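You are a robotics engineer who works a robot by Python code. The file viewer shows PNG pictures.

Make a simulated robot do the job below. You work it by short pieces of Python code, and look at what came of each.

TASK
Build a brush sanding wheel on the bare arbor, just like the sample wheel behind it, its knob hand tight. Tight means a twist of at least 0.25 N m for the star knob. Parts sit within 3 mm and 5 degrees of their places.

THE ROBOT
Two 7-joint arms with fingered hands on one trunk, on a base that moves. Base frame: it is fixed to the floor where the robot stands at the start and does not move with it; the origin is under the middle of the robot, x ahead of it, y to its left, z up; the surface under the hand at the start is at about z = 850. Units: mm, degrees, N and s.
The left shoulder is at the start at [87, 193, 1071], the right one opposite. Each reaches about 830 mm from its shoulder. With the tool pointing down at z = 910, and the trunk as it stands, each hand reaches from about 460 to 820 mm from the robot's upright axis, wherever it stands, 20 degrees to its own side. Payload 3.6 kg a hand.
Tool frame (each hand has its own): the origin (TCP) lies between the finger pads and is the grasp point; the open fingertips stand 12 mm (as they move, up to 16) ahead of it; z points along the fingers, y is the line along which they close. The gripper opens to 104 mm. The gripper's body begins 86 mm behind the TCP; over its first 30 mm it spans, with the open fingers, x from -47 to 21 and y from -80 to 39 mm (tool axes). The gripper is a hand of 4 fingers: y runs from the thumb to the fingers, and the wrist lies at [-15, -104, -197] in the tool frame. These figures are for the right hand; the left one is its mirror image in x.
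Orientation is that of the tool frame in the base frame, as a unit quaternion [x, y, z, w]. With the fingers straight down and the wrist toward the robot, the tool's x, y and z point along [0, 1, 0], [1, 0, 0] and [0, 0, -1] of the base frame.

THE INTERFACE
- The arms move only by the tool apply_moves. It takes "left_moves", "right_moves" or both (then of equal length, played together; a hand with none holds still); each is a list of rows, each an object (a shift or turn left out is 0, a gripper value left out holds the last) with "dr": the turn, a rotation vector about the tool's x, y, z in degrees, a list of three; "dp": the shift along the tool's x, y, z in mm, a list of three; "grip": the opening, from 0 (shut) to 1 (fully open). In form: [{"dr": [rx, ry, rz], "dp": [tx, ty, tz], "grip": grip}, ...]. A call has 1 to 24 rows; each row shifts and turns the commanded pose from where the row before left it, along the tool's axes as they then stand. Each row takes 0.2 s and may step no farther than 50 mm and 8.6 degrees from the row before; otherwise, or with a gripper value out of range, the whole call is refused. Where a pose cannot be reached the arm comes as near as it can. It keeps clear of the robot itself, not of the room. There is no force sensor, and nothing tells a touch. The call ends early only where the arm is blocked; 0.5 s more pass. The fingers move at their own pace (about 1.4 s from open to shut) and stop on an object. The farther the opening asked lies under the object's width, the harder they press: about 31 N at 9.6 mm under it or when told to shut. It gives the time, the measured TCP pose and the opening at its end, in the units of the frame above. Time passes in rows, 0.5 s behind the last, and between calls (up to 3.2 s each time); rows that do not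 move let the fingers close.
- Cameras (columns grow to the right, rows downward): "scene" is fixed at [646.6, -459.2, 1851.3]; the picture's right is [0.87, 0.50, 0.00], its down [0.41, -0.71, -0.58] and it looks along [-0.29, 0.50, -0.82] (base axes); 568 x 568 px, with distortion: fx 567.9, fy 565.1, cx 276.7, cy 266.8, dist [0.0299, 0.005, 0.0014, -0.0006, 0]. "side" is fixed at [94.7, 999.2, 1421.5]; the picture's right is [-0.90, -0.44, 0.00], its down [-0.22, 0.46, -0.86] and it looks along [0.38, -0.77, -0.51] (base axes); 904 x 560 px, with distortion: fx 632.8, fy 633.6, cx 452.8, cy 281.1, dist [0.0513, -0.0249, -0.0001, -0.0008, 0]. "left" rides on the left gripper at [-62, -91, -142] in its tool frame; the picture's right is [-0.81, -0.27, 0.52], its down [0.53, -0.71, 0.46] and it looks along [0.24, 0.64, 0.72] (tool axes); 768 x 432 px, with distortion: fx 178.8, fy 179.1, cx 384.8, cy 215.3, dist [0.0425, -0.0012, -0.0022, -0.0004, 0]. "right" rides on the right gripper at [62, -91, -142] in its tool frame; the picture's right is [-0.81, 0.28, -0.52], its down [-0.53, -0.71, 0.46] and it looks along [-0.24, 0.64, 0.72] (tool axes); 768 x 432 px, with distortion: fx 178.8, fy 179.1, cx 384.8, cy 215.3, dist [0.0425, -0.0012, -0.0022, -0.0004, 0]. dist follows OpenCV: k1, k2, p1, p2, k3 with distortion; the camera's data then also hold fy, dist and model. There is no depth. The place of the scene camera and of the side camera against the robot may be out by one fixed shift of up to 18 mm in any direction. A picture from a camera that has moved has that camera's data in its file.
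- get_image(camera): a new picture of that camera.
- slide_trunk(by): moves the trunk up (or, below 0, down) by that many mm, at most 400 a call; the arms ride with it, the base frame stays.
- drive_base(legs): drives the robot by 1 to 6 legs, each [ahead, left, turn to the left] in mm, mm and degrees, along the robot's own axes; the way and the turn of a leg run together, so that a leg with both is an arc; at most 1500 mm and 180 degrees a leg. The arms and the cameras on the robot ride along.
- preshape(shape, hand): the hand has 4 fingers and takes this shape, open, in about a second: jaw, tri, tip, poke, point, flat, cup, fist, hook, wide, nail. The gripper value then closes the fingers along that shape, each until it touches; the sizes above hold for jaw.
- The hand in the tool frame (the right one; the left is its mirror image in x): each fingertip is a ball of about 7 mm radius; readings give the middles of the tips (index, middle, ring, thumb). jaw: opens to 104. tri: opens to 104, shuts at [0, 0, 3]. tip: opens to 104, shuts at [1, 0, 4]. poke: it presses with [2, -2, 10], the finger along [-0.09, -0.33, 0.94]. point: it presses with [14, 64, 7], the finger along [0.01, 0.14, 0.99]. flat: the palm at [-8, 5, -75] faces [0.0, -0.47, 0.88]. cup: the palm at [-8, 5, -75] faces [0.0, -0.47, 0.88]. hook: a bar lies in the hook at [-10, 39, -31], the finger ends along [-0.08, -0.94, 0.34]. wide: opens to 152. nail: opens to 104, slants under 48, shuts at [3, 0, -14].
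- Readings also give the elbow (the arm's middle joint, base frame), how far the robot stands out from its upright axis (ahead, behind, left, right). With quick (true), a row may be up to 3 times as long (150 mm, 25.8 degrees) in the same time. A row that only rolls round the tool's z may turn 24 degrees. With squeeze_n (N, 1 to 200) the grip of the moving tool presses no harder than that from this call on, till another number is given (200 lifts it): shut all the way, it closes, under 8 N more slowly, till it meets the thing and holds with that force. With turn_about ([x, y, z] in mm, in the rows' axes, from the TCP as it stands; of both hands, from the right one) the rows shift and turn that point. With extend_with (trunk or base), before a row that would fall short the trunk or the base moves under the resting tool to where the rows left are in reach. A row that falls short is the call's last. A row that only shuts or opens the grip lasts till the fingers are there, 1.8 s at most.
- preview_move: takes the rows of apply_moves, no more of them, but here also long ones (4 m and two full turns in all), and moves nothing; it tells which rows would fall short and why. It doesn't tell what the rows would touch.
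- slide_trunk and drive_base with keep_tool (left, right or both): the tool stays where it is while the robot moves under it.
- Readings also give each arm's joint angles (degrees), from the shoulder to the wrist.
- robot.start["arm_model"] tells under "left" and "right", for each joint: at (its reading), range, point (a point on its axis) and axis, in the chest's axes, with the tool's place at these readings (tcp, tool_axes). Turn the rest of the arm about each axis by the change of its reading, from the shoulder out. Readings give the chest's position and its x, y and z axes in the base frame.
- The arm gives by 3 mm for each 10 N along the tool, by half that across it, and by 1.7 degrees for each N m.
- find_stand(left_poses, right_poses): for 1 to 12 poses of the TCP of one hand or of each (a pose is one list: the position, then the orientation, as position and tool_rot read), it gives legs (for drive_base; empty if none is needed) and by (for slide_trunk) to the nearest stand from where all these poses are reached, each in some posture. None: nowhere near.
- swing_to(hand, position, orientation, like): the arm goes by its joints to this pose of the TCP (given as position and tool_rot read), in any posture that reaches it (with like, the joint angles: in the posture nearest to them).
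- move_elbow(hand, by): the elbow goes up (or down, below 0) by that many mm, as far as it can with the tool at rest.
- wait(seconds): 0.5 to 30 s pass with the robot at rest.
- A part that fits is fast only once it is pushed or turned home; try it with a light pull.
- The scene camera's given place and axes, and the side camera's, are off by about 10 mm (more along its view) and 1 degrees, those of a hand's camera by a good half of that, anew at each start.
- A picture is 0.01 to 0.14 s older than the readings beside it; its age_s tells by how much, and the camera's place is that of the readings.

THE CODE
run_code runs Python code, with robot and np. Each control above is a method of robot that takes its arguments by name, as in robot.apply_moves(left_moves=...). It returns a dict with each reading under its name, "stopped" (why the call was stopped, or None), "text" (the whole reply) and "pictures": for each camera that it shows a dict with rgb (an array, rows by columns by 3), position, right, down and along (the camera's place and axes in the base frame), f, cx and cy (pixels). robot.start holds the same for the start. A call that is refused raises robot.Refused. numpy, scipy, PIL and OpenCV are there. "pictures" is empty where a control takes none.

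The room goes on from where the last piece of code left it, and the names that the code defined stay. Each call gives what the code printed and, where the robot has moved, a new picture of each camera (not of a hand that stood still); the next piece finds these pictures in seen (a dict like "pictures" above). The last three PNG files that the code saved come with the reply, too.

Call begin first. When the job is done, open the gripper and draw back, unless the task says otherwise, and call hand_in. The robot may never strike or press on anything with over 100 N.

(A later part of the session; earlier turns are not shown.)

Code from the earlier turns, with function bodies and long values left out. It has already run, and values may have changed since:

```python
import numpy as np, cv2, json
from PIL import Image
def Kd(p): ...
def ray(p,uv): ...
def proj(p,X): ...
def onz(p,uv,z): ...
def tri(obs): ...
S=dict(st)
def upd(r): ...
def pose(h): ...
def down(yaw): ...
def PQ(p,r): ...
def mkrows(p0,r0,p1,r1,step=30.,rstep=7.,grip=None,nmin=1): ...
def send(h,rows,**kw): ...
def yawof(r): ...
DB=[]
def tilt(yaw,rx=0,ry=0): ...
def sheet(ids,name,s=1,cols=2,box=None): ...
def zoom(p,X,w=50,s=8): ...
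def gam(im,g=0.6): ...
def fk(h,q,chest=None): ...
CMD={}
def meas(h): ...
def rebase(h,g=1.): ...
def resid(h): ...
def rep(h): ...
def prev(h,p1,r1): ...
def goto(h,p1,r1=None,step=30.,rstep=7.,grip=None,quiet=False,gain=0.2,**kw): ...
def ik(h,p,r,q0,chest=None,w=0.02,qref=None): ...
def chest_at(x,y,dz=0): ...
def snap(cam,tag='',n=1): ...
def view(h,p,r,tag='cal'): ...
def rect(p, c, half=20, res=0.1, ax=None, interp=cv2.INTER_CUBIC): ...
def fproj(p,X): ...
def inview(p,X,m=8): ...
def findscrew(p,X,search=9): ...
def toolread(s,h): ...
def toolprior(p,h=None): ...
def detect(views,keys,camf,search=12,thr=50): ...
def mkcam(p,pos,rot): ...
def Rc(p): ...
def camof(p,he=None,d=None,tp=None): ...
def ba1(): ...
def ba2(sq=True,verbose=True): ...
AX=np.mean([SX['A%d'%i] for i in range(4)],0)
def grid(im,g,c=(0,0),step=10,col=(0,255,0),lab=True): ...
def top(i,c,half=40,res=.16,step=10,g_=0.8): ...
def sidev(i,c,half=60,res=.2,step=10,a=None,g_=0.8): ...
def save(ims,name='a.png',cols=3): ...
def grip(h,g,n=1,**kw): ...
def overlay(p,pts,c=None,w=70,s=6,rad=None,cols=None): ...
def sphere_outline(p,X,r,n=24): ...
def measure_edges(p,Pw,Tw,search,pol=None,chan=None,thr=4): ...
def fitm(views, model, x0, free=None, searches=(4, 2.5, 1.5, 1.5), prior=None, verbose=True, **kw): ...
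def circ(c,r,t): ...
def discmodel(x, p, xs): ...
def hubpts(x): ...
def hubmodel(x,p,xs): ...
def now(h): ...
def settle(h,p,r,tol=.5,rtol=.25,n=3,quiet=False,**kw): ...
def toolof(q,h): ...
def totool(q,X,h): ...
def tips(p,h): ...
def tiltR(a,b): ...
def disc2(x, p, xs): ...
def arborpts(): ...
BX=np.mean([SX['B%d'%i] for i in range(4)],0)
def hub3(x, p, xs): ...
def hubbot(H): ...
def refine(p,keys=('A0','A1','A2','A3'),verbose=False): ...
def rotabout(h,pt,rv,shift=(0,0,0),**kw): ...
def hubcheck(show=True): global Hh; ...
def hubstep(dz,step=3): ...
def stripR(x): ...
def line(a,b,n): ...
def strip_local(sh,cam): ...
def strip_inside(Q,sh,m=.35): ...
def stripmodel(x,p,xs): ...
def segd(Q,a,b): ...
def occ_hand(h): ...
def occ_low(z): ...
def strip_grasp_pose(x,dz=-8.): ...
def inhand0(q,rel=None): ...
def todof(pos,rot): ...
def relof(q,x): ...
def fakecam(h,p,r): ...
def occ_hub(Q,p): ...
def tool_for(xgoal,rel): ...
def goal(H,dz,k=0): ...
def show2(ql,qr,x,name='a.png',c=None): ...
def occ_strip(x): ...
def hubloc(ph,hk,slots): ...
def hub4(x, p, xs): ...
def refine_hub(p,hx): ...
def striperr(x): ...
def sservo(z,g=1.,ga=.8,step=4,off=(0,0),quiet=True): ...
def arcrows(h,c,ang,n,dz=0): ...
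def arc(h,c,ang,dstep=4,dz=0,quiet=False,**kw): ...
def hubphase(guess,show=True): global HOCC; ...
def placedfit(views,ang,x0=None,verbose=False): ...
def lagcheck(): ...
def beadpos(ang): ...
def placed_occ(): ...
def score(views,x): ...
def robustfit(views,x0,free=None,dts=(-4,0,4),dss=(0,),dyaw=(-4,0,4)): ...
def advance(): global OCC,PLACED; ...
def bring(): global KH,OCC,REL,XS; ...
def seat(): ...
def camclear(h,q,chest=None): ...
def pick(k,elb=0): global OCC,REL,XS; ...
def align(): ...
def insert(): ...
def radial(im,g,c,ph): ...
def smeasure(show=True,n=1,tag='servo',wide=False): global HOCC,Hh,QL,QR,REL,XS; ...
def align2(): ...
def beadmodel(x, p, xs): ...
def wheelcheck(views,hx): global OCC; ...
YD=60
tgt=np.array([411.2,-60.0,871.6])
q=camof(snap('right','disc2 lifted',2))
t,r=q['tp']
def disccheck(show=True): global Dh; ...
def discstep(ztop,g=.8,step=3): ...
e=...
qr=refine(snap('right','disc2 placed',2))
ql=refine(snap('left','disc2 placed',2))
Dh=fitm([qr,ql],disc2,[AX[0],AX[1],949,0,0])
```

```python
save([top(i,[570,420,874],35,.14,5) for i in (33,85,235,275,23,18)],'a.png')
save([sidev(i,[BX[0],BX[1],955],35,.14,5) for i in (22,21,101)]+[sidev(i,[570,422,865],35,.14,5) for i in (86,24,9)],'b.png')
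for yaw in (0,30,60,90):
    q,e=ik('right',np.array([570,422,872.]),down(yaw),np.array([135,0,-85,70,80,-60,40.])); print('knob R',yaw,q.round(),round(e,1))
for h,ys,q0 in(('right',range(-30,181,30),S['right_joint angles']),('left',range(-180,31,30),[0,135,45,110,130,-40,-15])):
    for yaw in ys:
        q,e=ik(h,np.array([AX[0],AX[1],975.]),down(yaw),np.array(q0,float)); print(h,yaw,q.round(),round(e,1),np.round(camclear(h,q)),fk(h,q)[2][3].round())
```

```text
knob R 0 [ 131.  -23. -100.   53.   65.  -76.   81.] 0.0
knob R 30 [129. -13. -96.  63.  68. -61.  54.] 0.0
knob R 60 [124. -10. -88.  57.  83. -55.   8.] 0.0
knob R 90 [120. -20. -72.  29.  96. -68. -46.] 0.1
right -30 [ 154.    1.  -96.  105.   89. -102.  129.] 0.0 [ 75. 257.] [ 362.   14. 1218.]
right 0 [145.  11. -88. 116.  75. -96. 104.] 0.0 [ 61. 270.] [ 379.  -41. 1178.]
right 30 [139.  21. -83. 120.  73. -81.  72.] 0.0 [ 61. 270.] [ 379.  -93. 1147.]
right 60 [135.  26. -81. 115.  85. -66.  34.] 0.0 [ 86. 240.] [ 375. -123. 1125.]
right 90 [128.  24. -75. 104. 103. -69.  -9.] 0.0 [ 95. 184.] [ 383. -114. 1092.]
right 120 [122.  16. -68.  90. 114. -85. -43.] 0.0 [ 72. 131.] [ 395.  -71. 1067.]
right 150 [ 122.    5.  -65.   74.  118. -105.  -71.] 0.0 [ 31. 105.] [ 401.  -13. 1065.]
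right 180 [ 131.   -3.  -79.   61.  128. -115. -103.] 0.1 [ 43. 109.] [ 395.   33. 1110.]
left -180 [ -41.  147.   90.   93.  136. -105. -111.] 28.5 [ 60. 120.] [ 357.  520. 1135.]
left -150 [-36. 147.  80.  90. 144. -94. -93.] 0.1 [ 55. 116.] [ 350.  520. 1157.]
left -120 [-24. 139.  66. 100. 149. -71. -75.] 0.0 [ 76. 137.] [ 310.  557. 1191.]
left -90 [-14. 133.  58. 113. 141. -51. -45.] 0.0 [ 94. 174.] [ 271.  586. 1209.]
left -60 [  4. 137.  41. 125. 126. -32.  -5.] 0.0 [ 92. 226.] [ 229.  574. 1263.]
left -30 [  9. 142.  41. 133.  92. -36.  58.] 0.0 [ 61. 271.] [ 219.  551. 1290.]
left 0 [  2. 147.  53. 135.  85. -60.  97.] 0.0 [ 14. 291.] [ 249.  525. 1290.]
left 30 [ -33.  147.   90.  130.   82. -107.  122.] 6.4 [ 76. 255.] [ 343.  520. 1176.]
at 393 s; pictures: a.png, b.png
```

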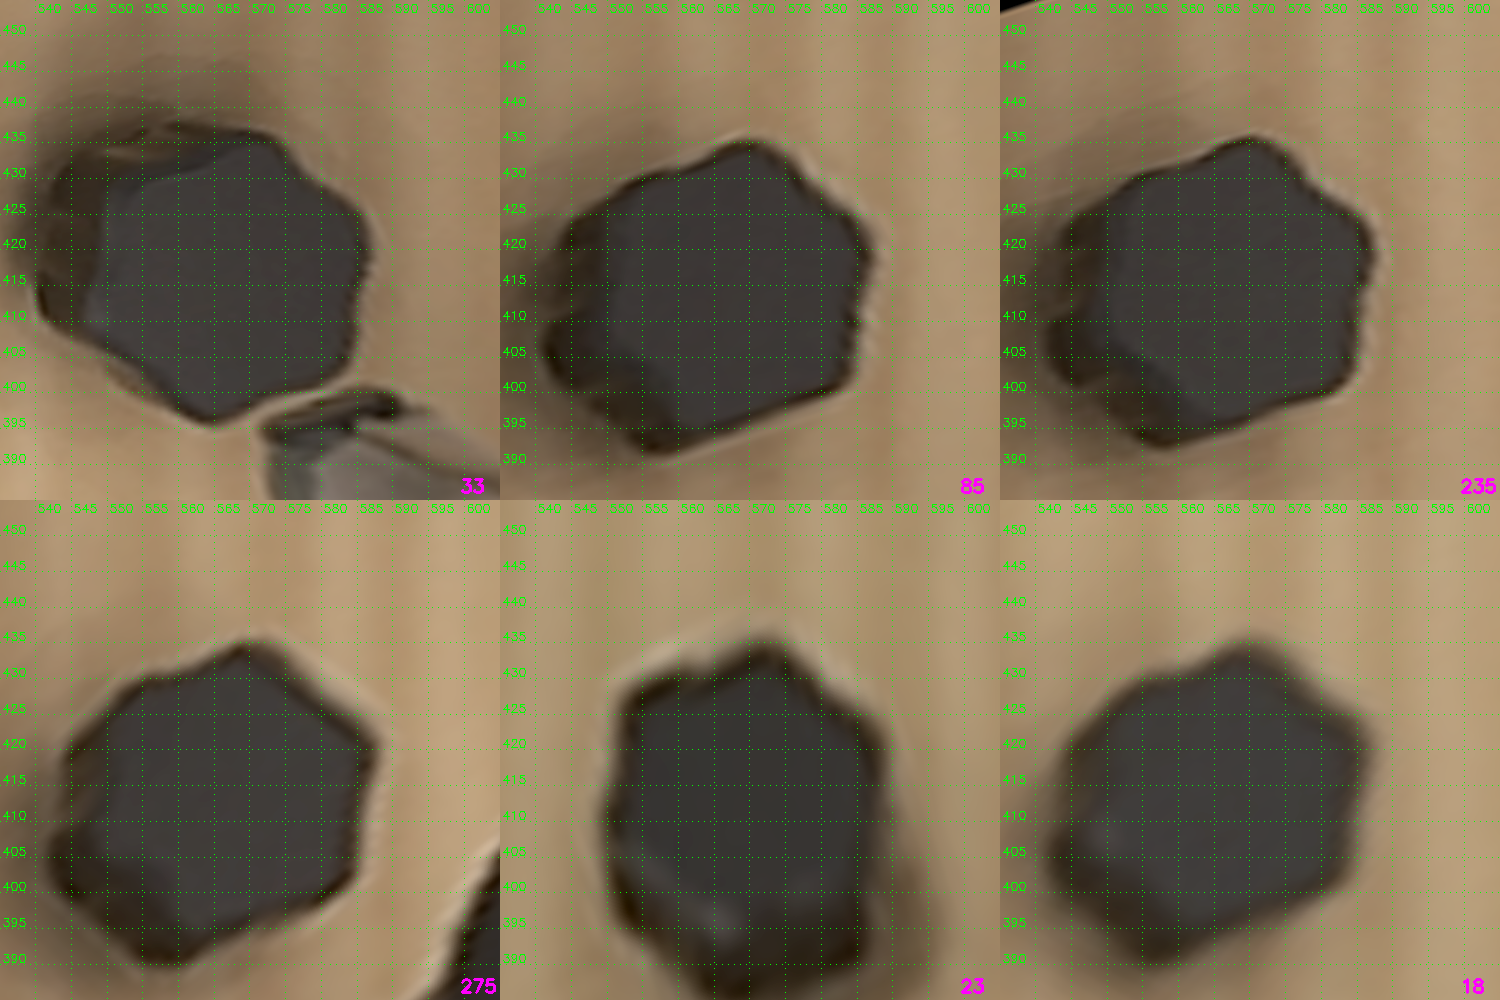

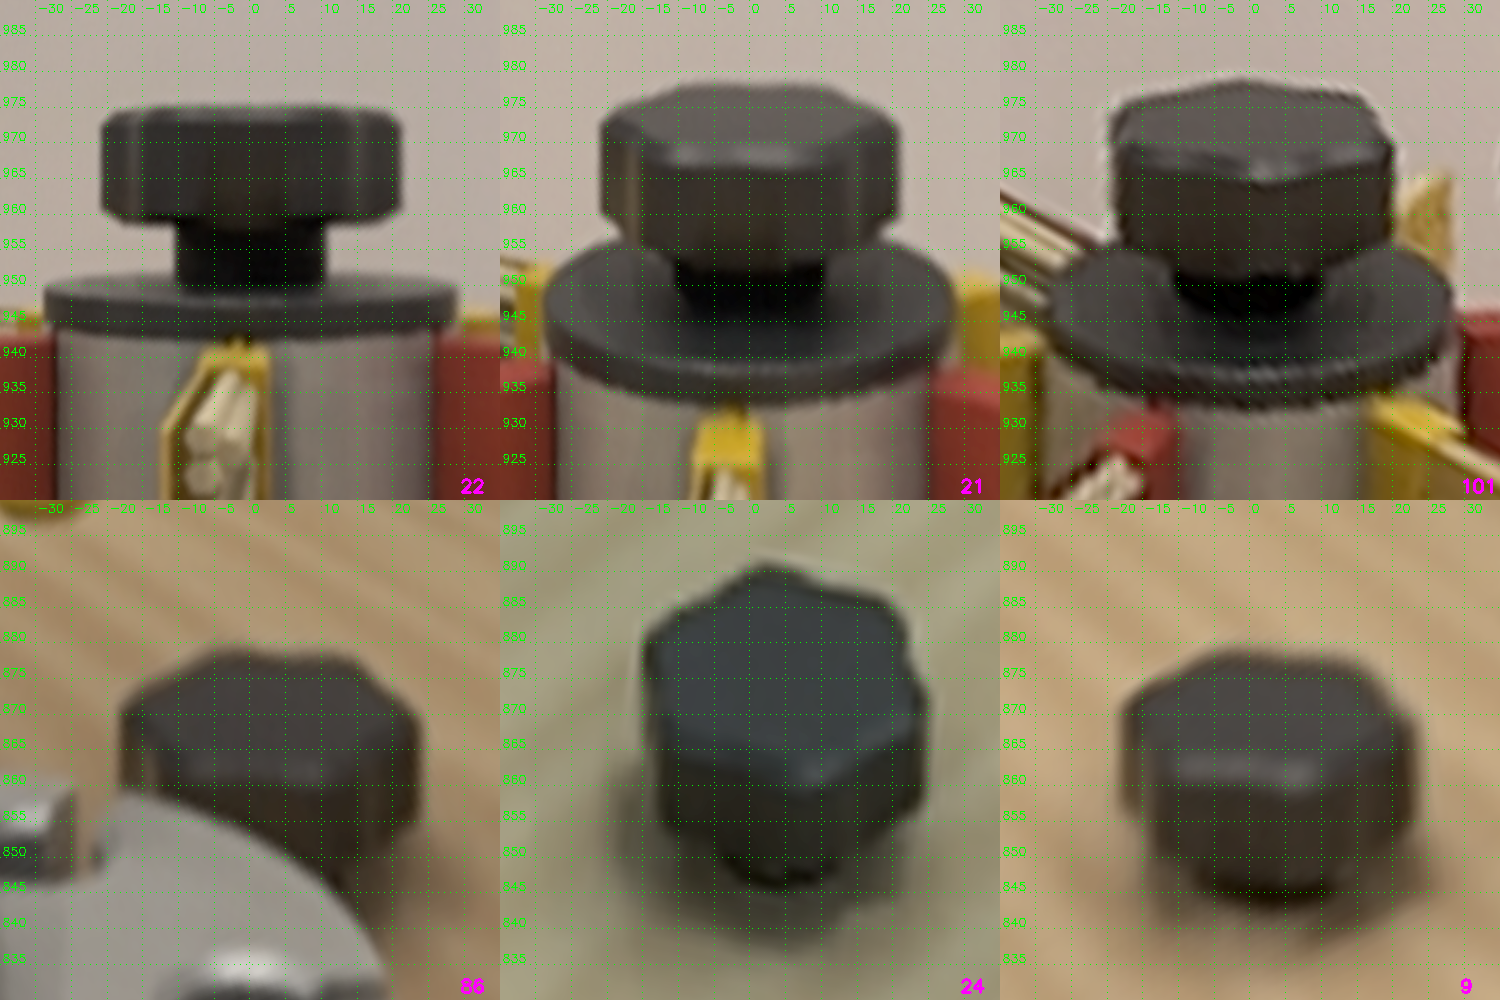

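```python
KS=[19.5,1.5,.2]
def knob_local(ph,ks,cam,boss=False,zt=-1.0,zb=-13.5):
    th=np.radians(np.arange(0,360,4.)); rr=lambda t: ks[0]+ks[1]*np.cos(6*t)+ks[2]*np.cos(12*t)
    pt=lambda t: np.c_[rr(t)*np.cos(t+np.radians(ph)),rr(t)*np.sin(t+np.radians(ph)),0*t]
    Pl=pt(th); T=pt(th+.002)-pt(th-.002); T/=np.linalg.norm(T,axis=1,keepdims=True); N=np.c_[T[:,1],-T[:,0],0*th]
    return Pl,T,N
_kv={}
KOCC=[]
def knobmodel(x,p,xs): # cx,cy,ztop,phase,rx,ry[,a,b,c]
    ks=x[6:9] if len(x)>6 else KS; kss=xs[6:9] if len(xs)>6 else KS
    key=(p['id'],xs.tobytes(),len(KOCC))
    def parts(y,ks,cam,near):
        Pl,T,N=knob_local(y[3],ks,cam); Pl=Pl.copy()
        up=cam[2]>0
        Pl[:,2]=np.where(near,-13.7,-.5)
        az=np.arctan2(cam[1],cam[0]); Ps=[Pl];Ts=[T]
        for s in(-1,1):
            a,b=line([10.5*np.cos(az+s*np.pi/2),10.5*np.sin(az+s*np.pi/2),-15],[10.5*np.cos(az+s*np.pi/2),10.5*np.sin(az+s*np.pi/2),-24.5],8);Ps.append(a);Ts.append(b)
        a,b=circ([0,0,-25.5],10.5,az+np.radians(np.arange(-80,81,10)));Ps.append(a);Ts.append(b)
        return np.vstack(Ps),np.vstack(Ts)
    if key not in _kv:
        Rs=tiltR(xs[4],xs[5]); cam=Rs.inv().apply(p['position']-xs[:3]); Pl,T,N=knob_local(xs[3],kss,cam)
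        near=((cam-Pl)*N).sum(1)>0; Pl,T=parts(xs,kss,cam,near)
        d=cam-Pl; d/=np.linalg.norm(d,axis=1,keepdims=True); u=np.r_[np.arange(1,45,.7),np.arange(45,130,1.5)]
        Q=Pl[:,None]+u[None,:,None]*d[:,None]; th=np.arctan2(Q[...,1],Q[...,0])-np.radians(xs[3])
        hid=((np.hypot(Q[...,0],Q[...,1])<kss[0]+kss[1]*np.cos(6*th)-.5)&(Q[...,2]<-1)&(Q[...,2]>-13.2)).any(1)
        Qw=Rs.apply(Q.reshape(-1,3)).reshape(Q.shape)+xs[:3]
        for o in KOCC: hid|=o(Qw,p).any(1)
        _kv[key]=(cam,near,~hid)
    cam,near,ok=_kv[key]; Pl,T=parts(x,ks,cam,near); Rx=tiltR(x[4],x[5])
    return Rx.apply(Pl[ok])+x[:3],Rx.apply(T[ok])
KOCC=[occ_hand('left')]
V=[camof(DB[i]) for i in (33,85,235,275,273,18,86,101)]; V=[v for v in V if inview(v,[567,415,870],20)]
KN=fitm(V,knobmodel,[567.5,415.3,875.5,18,0,0]+KS,free=[0,1,2,3,6,7,8])
save([overlay(v,knobmodel(KN,v,KN)[0],w=30,s=7) for v in V],cols=4)
KS=list(KN[6:9]);KN=KN[:6]
```

```text
fit [568.71 415.58 873.25  19.94   0.     0.    19.53   1.23   0.02] | px [(33, 65, 0.25), (85, 90, 0.18), (235, 86, 0.15), (275, 94, 0.13), (273, 88, 0.28), (18, 96, 0.18), (86, 64, 0.29), (101, 23, 0.63)]
at 393 s; pictures: a.png
```

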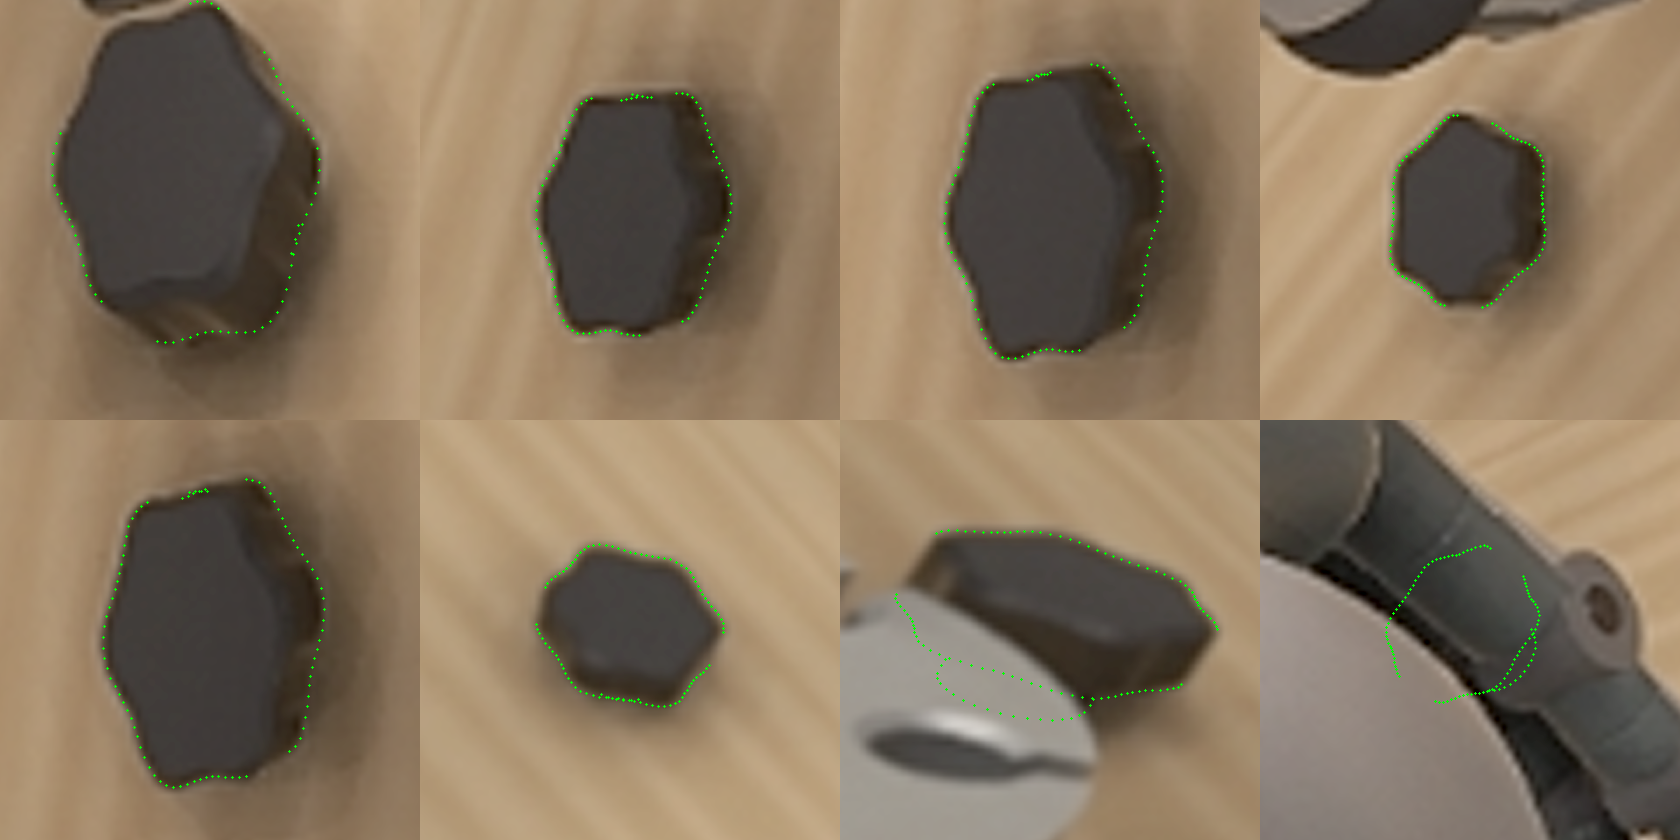

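```python
KOCC=[]
KB=fitm([camof(DB[i]) for i in (21,22,6,17,29,101,0,1)],knobmodel,[BX[0],BX[1],974.5,2.4,0,0],free=[0,1,2,3])
goto('left',[500,600,1060],down(-45),gain=0)
rebase('right',.7)
goto('right',[520,330,1020],down(50),gain=0,grip=.56)
q,e=ik('right',np.array([568.6,415.6,870.]),down(50),np.array(S['right_joint angles'])); print(q.round(),e,[p.round() for p in fk('right',q)[2][3:]])
goto('right',[KN[0],KN[1],980],down(50),gain=0)
print(S['right_elbow'])
goto('right',[KN[0],KN[1],905],down(50),gain=0,step=15)
print(S['right_elbow'],S['right_fingertips'])
q=camof(snap('right','over knob',2)); KOCC=[occ_hand('right')]
y=fitm([q],knobmodel,KN,free=[0,1,3]); save([overlay(q,knobmodel(y,q,y)[0],w=50,s=7)])
```

```text
fit [690.28 209.54 973.31   3.13   0.     0.  ] | px [(21, 106, 0.62), (22, 77, 0.8), (6, 85, 0.27), (17, 86, 0.26), (29, 87, 0.3), (101, 108, 0.46), (0, 91, 0.14), (1, 104, 0.28)]
L t 395.5 cmd [ 500.  600. 1060.] yaw -45.0 res [-0.12  0.1  -1.69] [-0.3  -0.18  0.21] gap 19.3 j [-9.6, 105.5, 66.7, 78.0, 121.3, -84.3, -38.4]
R t 397.2 cmd [ 520.  330. 1020.] yaw 50.0 res [-1.47  0.88 -0.81] [-0.34  0.2   0.26] gap 58.3 j [139.8, 8.7, -82.2, 86.2, 86.4, -69.1, 31.4]
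[125.  -8. -92.  63.  77. -55.  26.] 0.007229203397889838 [array([ 391.,   63., 1073.]), array([ 449.,  141., 1071.]), array([ 513.,  326., 1067.]), array([ 534.,  351., 1023.])]
R t 398.5 cmd [568.71 415.58 980.  ] yaw 50.0 res [ 1.29  0.04 -3.76] [-0.32  0.21  0.32] gap 58.3 j [134.9, -10.5, -84.5, 56.6, 85.0, -63.9, 19.7]
[379.9, 75.8, 1125.6]
R t 399.9 cmd [568.71 415.58 905.  ] yaw 50.0 res [ 0.3  -1.13 -2.05] [-0.3   0.06  0.22] gap 58.3 j [129.3, -8.5, -90.4, 61.9, 80.4, -57.1, 24.3]
[388.5, 65.0, 1092.9] [[8.1, 36.1, 3.7], [-9.0, 36.8, 4.5], [-25.1, -7.0, -56.6], [0.0, -36.6, 3.0]]
fit [568.48 415.9  873.25  19.37   0.     0.  ] | px [(293, 74, 0.14)]
at 400 s; pictures: scene, right, left, side, a.png
```

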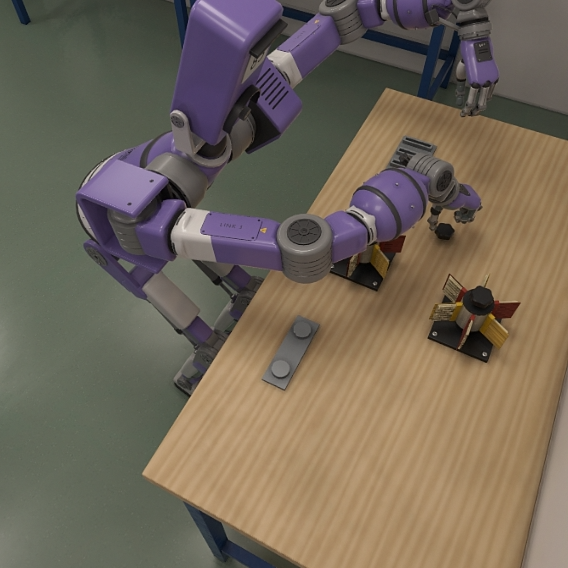

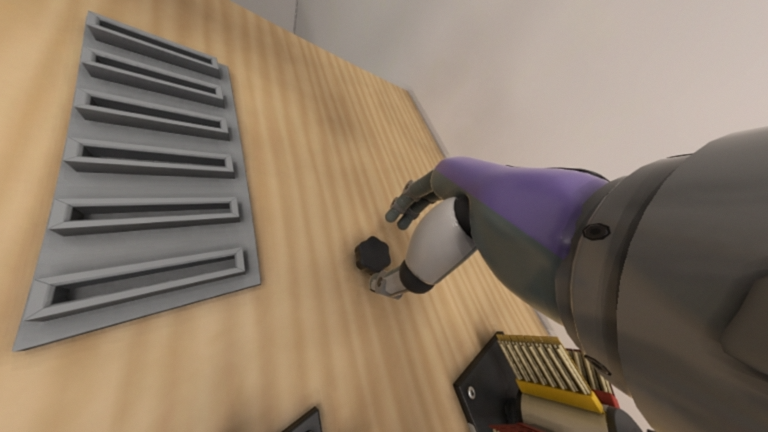

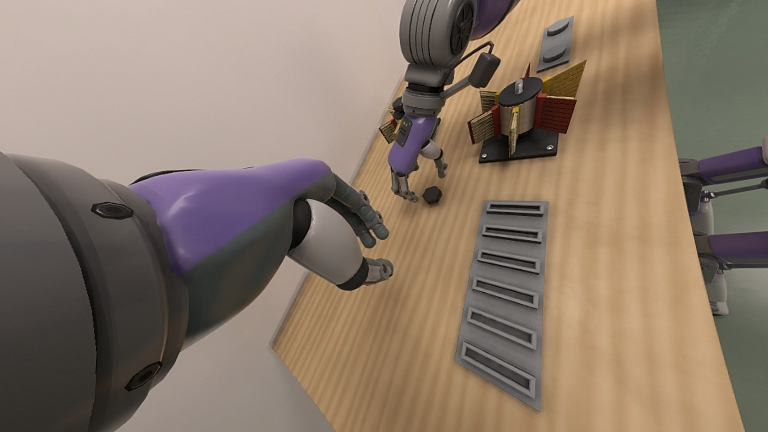

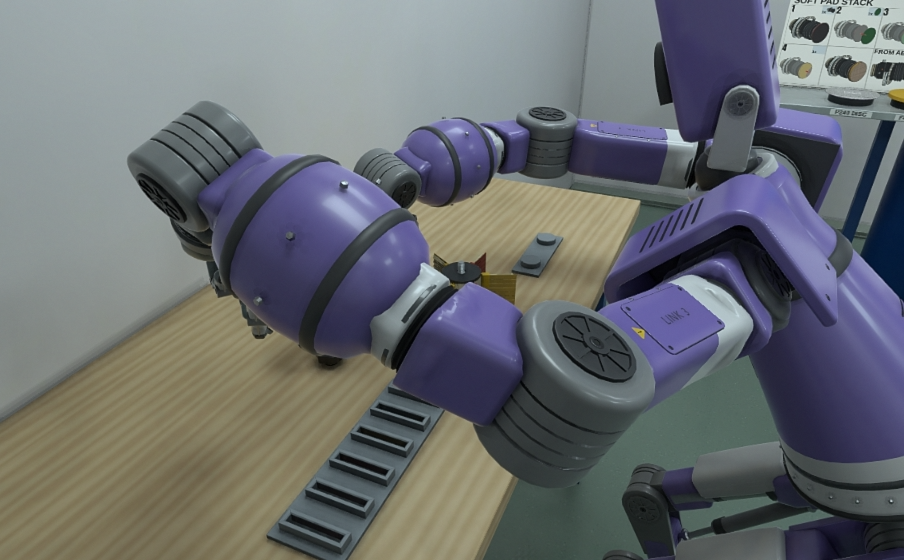

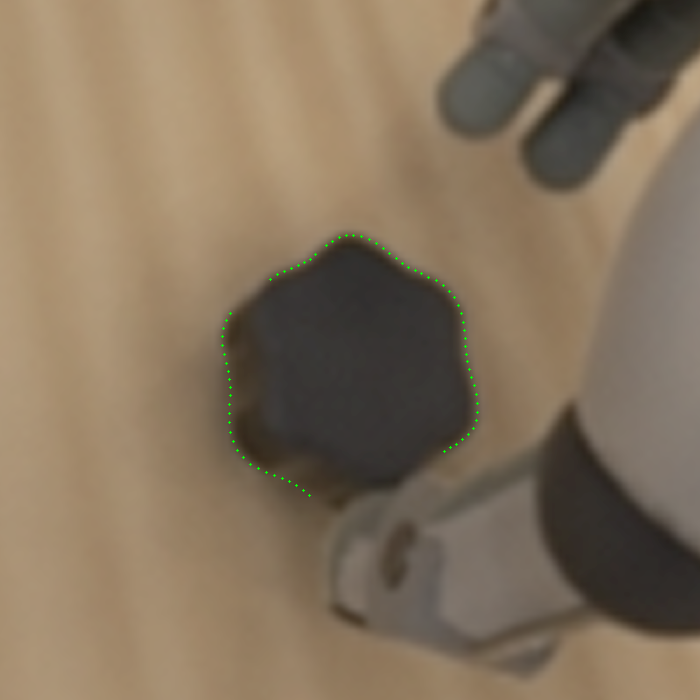

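```python
rebase('right',.7)
tgt=np.array([568.6,415.7,870.])
goto('right',tgt+[0,0,1],down(49.7),step=6,gain=0)
for i in range(3):
    e=tgt-now('right')[0]; print(e)
    if abs(e[2])<.9 and np.linalg.norm(e)<1.3: break
    goto('right',CMD['right'][0]+.6*e,gain=0,quiet=True)
grip('right',0,squeeze_n=15)
goto('right',CMD['right'][0]+[0,0,20],step=5,gain=0)
goto('right',CMD['right'][0]+[0,0,130],step=20,gain=0)
q=camof(snap('right','knob lifted',2)); t,r=q['tp']
y=fitm([q],knobmodel,[t[0],t[1],t[2]+3.3,19.7,0,0],free=[0,1,3]); print(totool(q,y[:3],'right'),S['right_finger_gap'],S['right_fingertips'])
save([overlay(q,knobmodel(y,q,y)[0],w=50,s=7)],'b.png')
assert 25<S['right_finger_gap']<42
goto('right',[AX[0],AX[1],1020],down(110),gain=0)
OBSL=(np.array([560,385,985.]),tilt(-50,-45,0))
view('left',OBSL[0]+[0,20,50],OBSL[1])
print(prev('left',*OBSL),S['left_elbow'])
```

```text
R t 401.5 cmd [568.6 415.7 871. ] yaw 49.7 res [-0.77 -0.55 -1.64] [-0.27  0.13  0.01] gap 58.3 j [125.9, -8.6, -92.2, 62.5, 76.9, -54.7, 26.4]
[0.77 0.55 0.64]
gap 32.2 tips [[8.5, 22.2, 3.9], [-7.8, 22.4, 3.9], [-24.7, -6.8, -58.1], [-0.4, -25.3, 2.6]]
R t 404.2 cmd [568.6 415.7 891. ] yaw 49.7 res [ 1.46 -0.59 -1.28] [-0.18  0.1  -0.02] gap 30.6 j [127.5, -8.7, -90.4, 61.9, 78.2, -56.6, 25.3]
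R t 406.3 cmd [ 568.6  415.7 1021. ] yaw 49.7 res [-0.68 -1.67 -0.95] [-0.26  0.14 -0.04] gap 30.6 j [141.0, -11.6, -84.6, 52.8, 91.1, -66.2, 17.9]
fit [ 568.54  413.44 1023.09   21.87    0.      0.  ] | px [(294, 29, 0.11)]
[-1.27  0.06 -3.3 ] 30.6 [[8.1, 20.3, 4.5], [-9.5, 22.1, 4.6], [-24.9, -5.0, -65.0], [-0.4, -25.3, 2.6]]
R t 408.5 cmd [ 437.74  259.25 1020.  ] yaw 110.0 res [-1.88 -3.62 -1.89] [ 0.25 -0.11  0.04] gap 30.6 j [130.0, 19.1, -70.0, 91.9, 117.0, -80.3, -32.9]
L t 410.5 cmd [ 560.  405. 1035.] yaw -50.0 res [ 4.15 -2.76  1.67] [ 0.1  -0.26  0.28] gap 19.5 j [-31.2, 100.2, 68.9, 106.8, 162.4, -25.2, -69.1]
  id 295 cam in cmd tool [ -61.17  -86.68 -139.14] [ -33.98  -48.16 -142.25]
every row is in reach
left fingertips at the last pose, as now bent (base frame): [[564.0, 368.0, 994.0], [577.0, 380.0, 994.0], [552.0, 435.0, 1019.0], [554.0, 393.0, 970.0]] [167.3, 679.0, 1091.3]
at 411 s; pictures: scene, right, left, side, b.png
```

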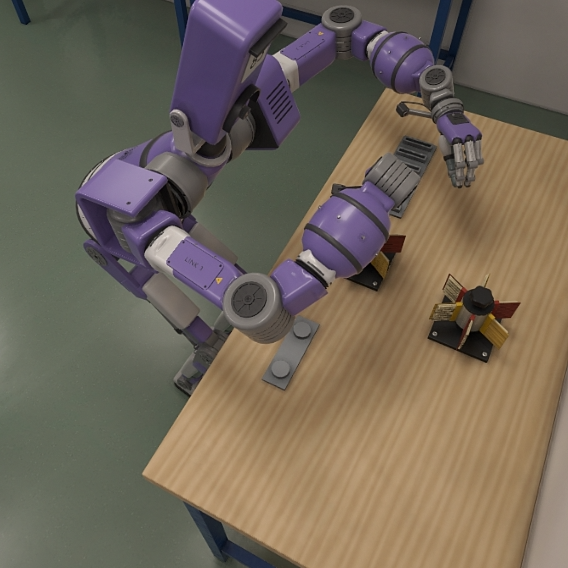

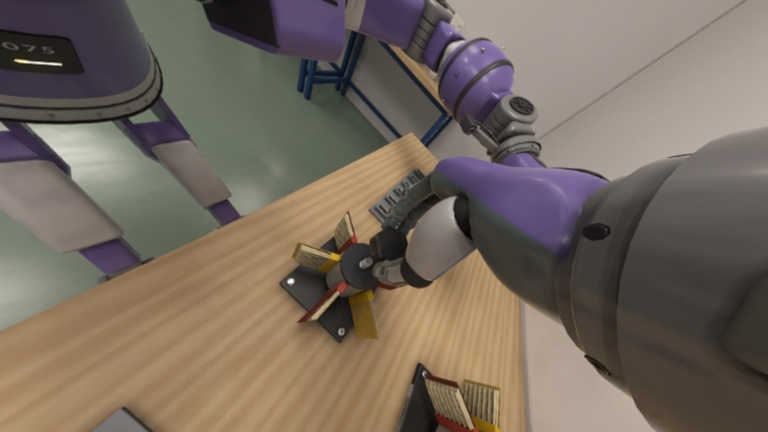

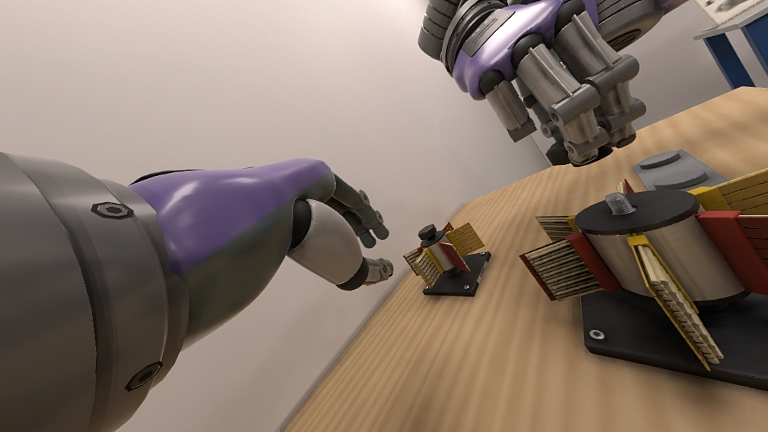

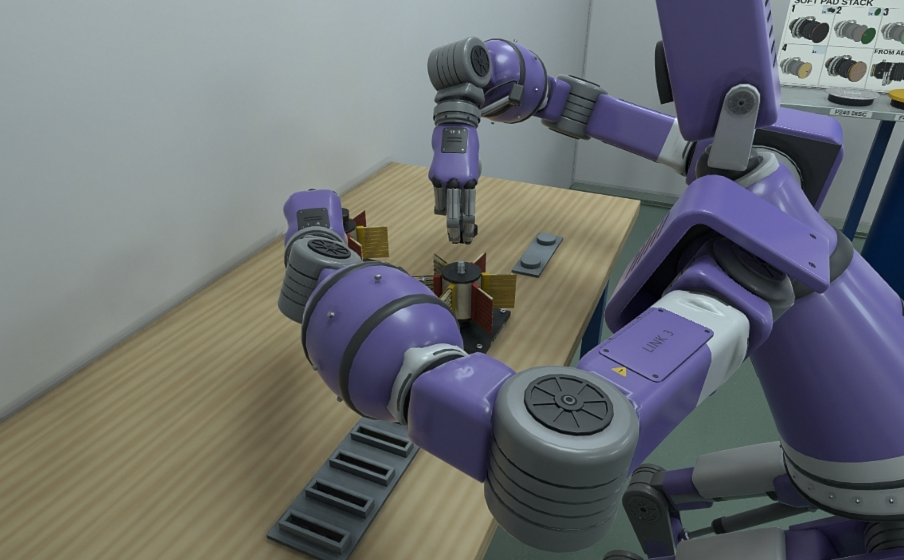

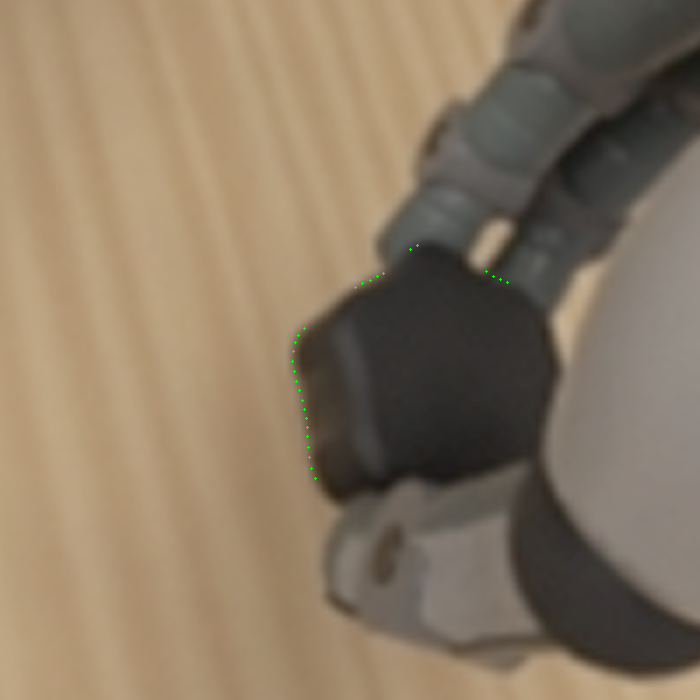

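```python
rebase('left',.8); rebase('right',.6)
view('left',np.array([570,375,975.]),tilt(-45,-47,0)); print(S['left_elbow'],[p.round() for p in fk('left',S['left_joint angles'])[2][3:]])
goto('right',[AX[0],AX[1],1000],down(20),gain=0)
KinT=np.array([-1.3,0,-3.3]); KPH=2.0
def occ_hand2(h):
    def f(Q,p):
        t,r=toolof(p,h); T=np.array(p['S'][h+'_fingertips']); Ql=(Q-t)@r.as_matrix(); o=np.zeros(Q.shape[:-1],bool)
        for k in(0,1):
            kn=np.array([T[k,0],T[k,1]+26,-35]); o|=segd(Ql,T[k]+[0,2,0],kn)<7.5; o|=segd(Ql,kn,np.array([T[k,0],25,-80]))<12
        m=np.array([0,T[3,1]-5,-28]); o|=segd(Ql,T[3]-[0,1.5,0],m)<10.5; o|=segd(Ql,m+[0,0,-25],np.array([0,-25,-85]))<19;o|=segd(Ql,m,m+[0,0,-25])<14
        return o
    return f
def occ_disc(Q,p): return ((np.hypot(Q[...,0]-AX[0],Q[...,1]-AX[1])<29)&(Q[...,2]<949))
KOCC=[occ_hand2('right'),occ_disc]
qr=refine(snap('right','knob',2)); ql=refine(snap('left','knob',2)); t,r=qr['tp']
K=fitm([qr,ql],knobmodel,[*(t+r.apply(KinT)),20-30+KPH,0,0],searches=(4,2.5,1.5,1.2)); print(totool(qr,K[:3],'right'))
def kshow(qr,ql,K,name='a.png'):
    save([overlay(qr,np.vstack([knobmodel(K,qr,K)[0]]),c=K[:3],w=50,s=7),overlay(ql,np.vstack([knobmodel(K,ql,K)[0],arborpts()[:18]]),c=K[:3]-[0,0,18],w=70,s=5)],name)
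kshow(qr,ql,K)
```

```text
L t 411.6 cmd [570. 375. 975.] yaw -45.0 res [-3.12 -3.21  0.  ] [ 0.09  0.16 -0.34] gap 19.5 j [-57.1, 100.4, 87.6, 114.2, 165.0, -10.9, -78.0]
  id 296 cam in cmd tool [ -65.2   -91.53 -141.85] [ -32.71  -48.25 -142.48]
[175.7, 675.7, 1055.3] [array([ 173.,  675., 1055.]), array([ 265.,  647., 1047.]), array([ 426.,  536., 1034.]), array([ 465.,  497., 1028.])]
R t 414.8 cmd [ 437.74  259.25 1000.  ] yaw 20.0 res [ 0.89  1.27 -0.05] [ 0.14 -0.32 -0.06] gap 30.5 j [151.4, 17.7, -88.1, 116.5, 80.0, -81.2, 82.5]
fit [ 438.24  259.98 1003.51   -7.87   -1.71   -0.48] | px [(297, 34, 0.17), (298, 71, 0.13)]
[-0.57 -0.61 -4.01]
at 415 s; pictures: scene, right, left, side, a.png
```

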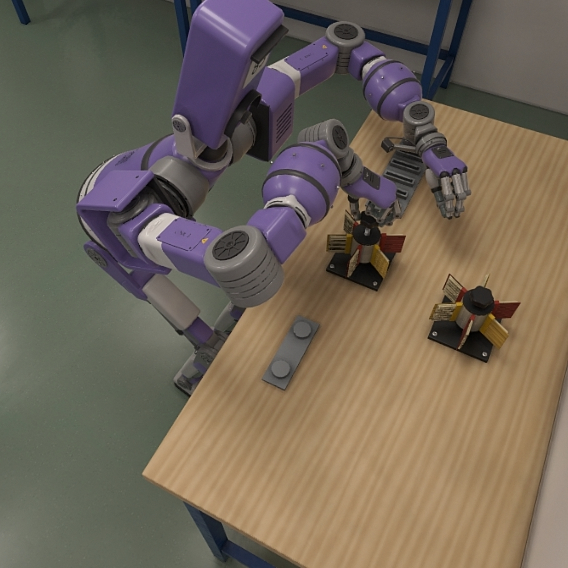

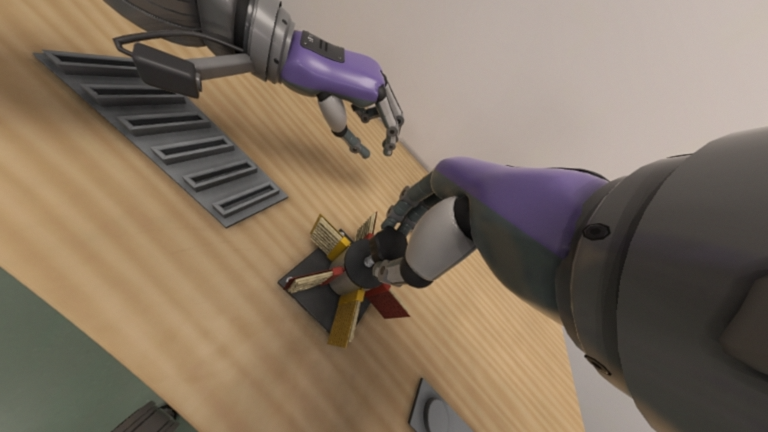

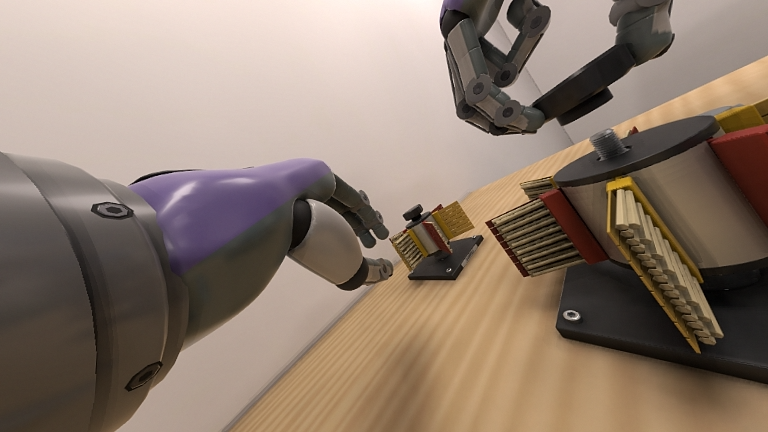

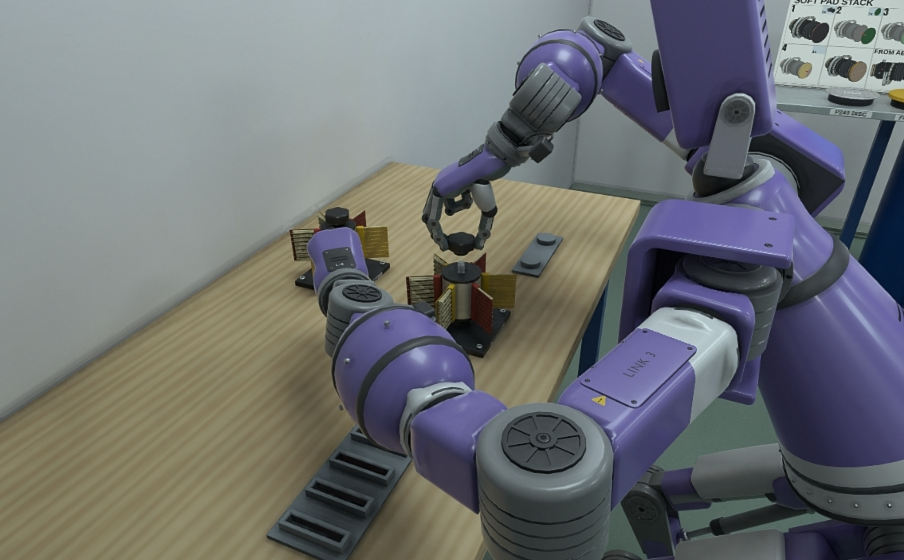

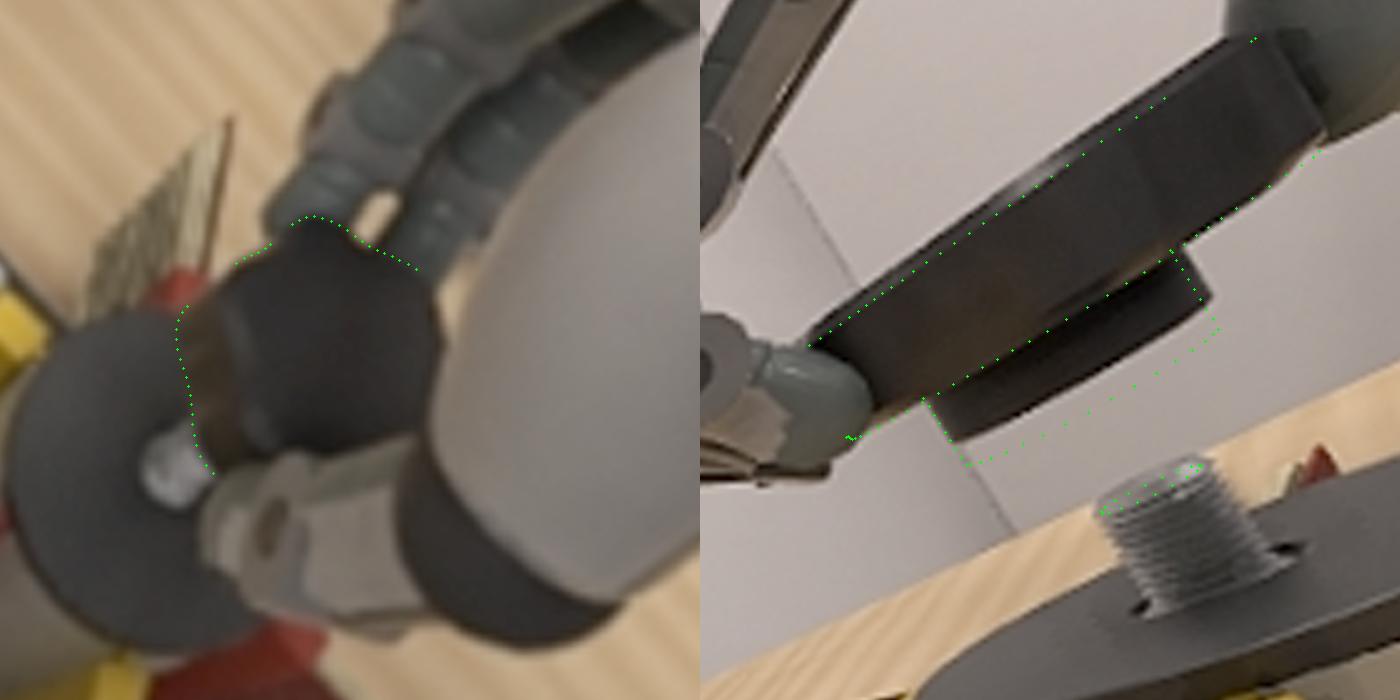

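```python
rep('right'); rep('left')
```

```text
R t 414.8 cmd [ 437.74  259.25 1000.  ] yaw 20.0 res [ 0.89  1.27 -0.05] [ 0.14 -0.32 -0.06] gap 30.5 j [151.4, 17.7, -88.1, 116.5, 80.0, -81.2, 82.5]
L t 414.8 cmd [570. 375. 975.] yaw -45.0 res [-2.77 -2.68 -0.13] [0.05 0.22 0.04] gap 19.5 j [-57.0, 100.4, 87.5, 114.4, 164.7, -10.3, -77.6]
at 415 s; pictures: none, as the robot has not moved
```

```python
pl=snap('left','k0'); pr=snap('right','k0')
ql=camof(pl); qr=camof(pr)
print(K, KS)
kshow(qr,ql,K)
Image.fromarray(np.vstack([pl['rgb'],pr['rgb']])).save('b.png')
```

```text
[ 438.24  259.98 1003.51   -7.87   -1.71   -0.48] [np.float64(19.526720371275246), np.float64(1.2305327736429967), np.float64(0.01599353944575394)]
at 415 s; pictures: a.png, b.png
```

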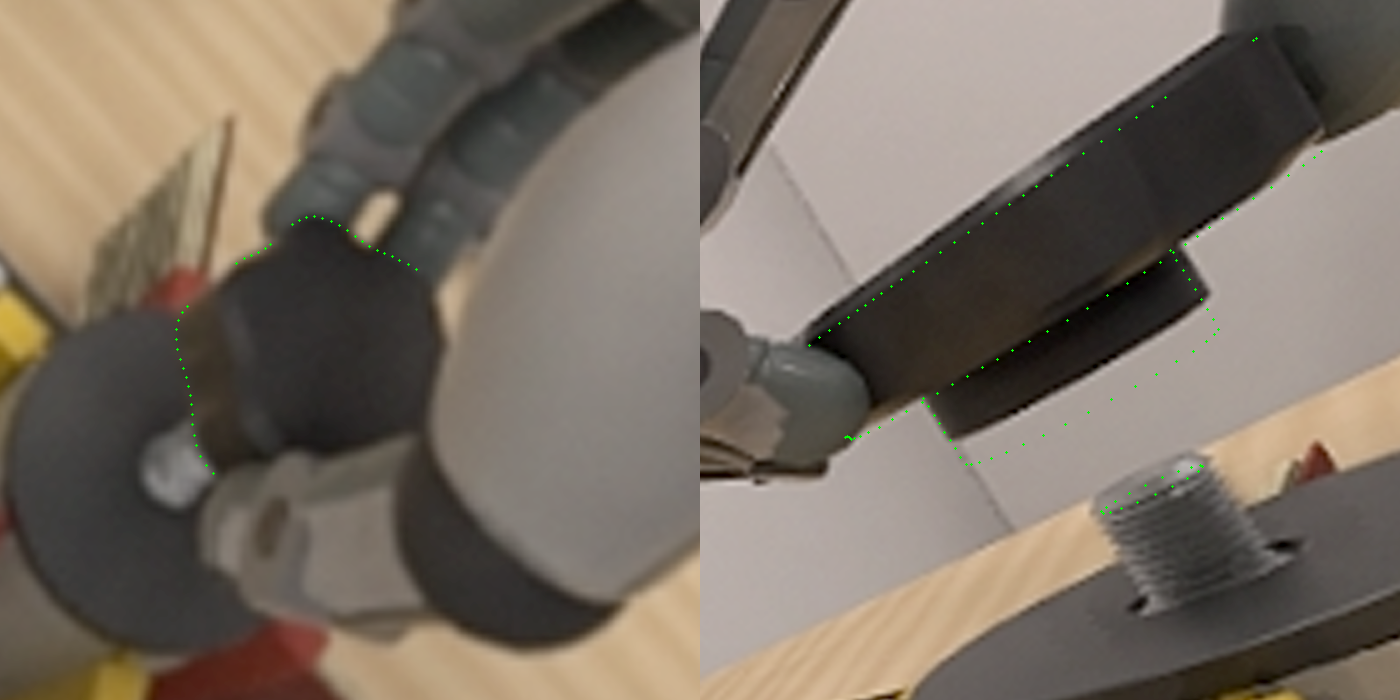

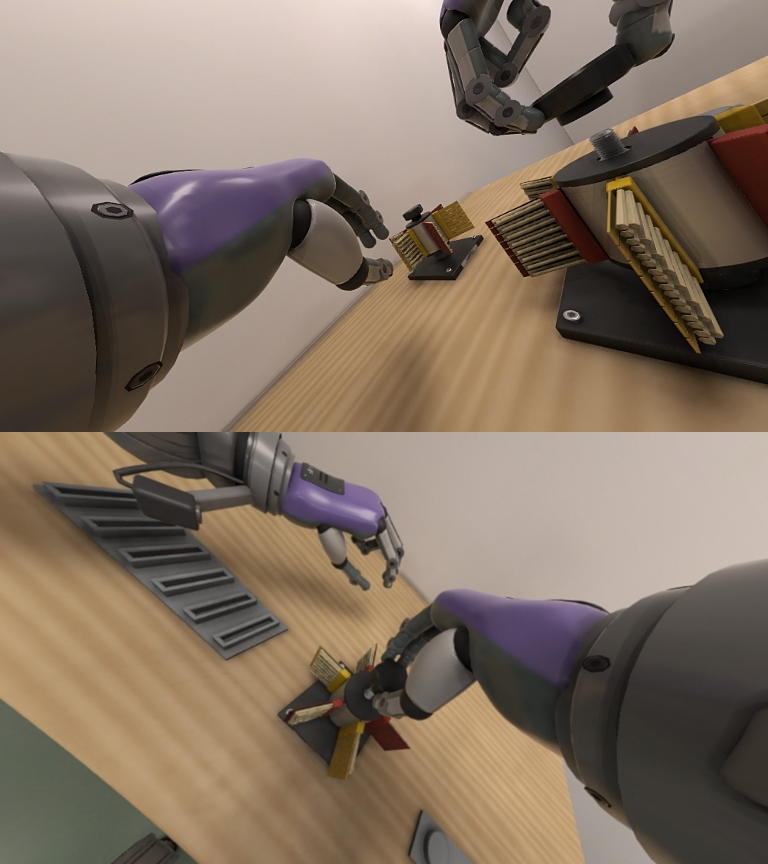

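```python
goto('right',[437.74,259.25,988],gain=0,step=6)
pl=snap('left','k1',2); pr=snap('right','k1',2)
ql=camof(pl); qr=refine(pr)
print(ql['position'])
K0=K.copy(); K0[2]-=12
K=fitm([qr,ql],knobmodel,K0,searches=(2.5,1.5,1.2))
save([sidev(ql,[AX[0],AX[1],970],35,.08,5,g_=.6),top(qr,[AX[0],AX[1],K[2]],35,.08,5,g_=.6)],'a.png')
kshow(qr,ql,K,'b.png')
```

```text
R t 415.9 cmd [437.74 259.25 988.  ] yaw 20.0 res [ 1.4   0.15 -0.19] [ 0.06 -0.28 -0.05] gap 30.5 j [150.2, 17.8, -89.1, 117.6, 78.3, -80.8, 83.5]
[ 411.33  440.35 1001.38]
fit [437.76 259.02 992.17  -7.53  -1.47  -0.71] | px [(302, 32, 0.17), (301, 77, 0.35)]
at 416 s; pictures: scene, right, side, a.png, b.png
```

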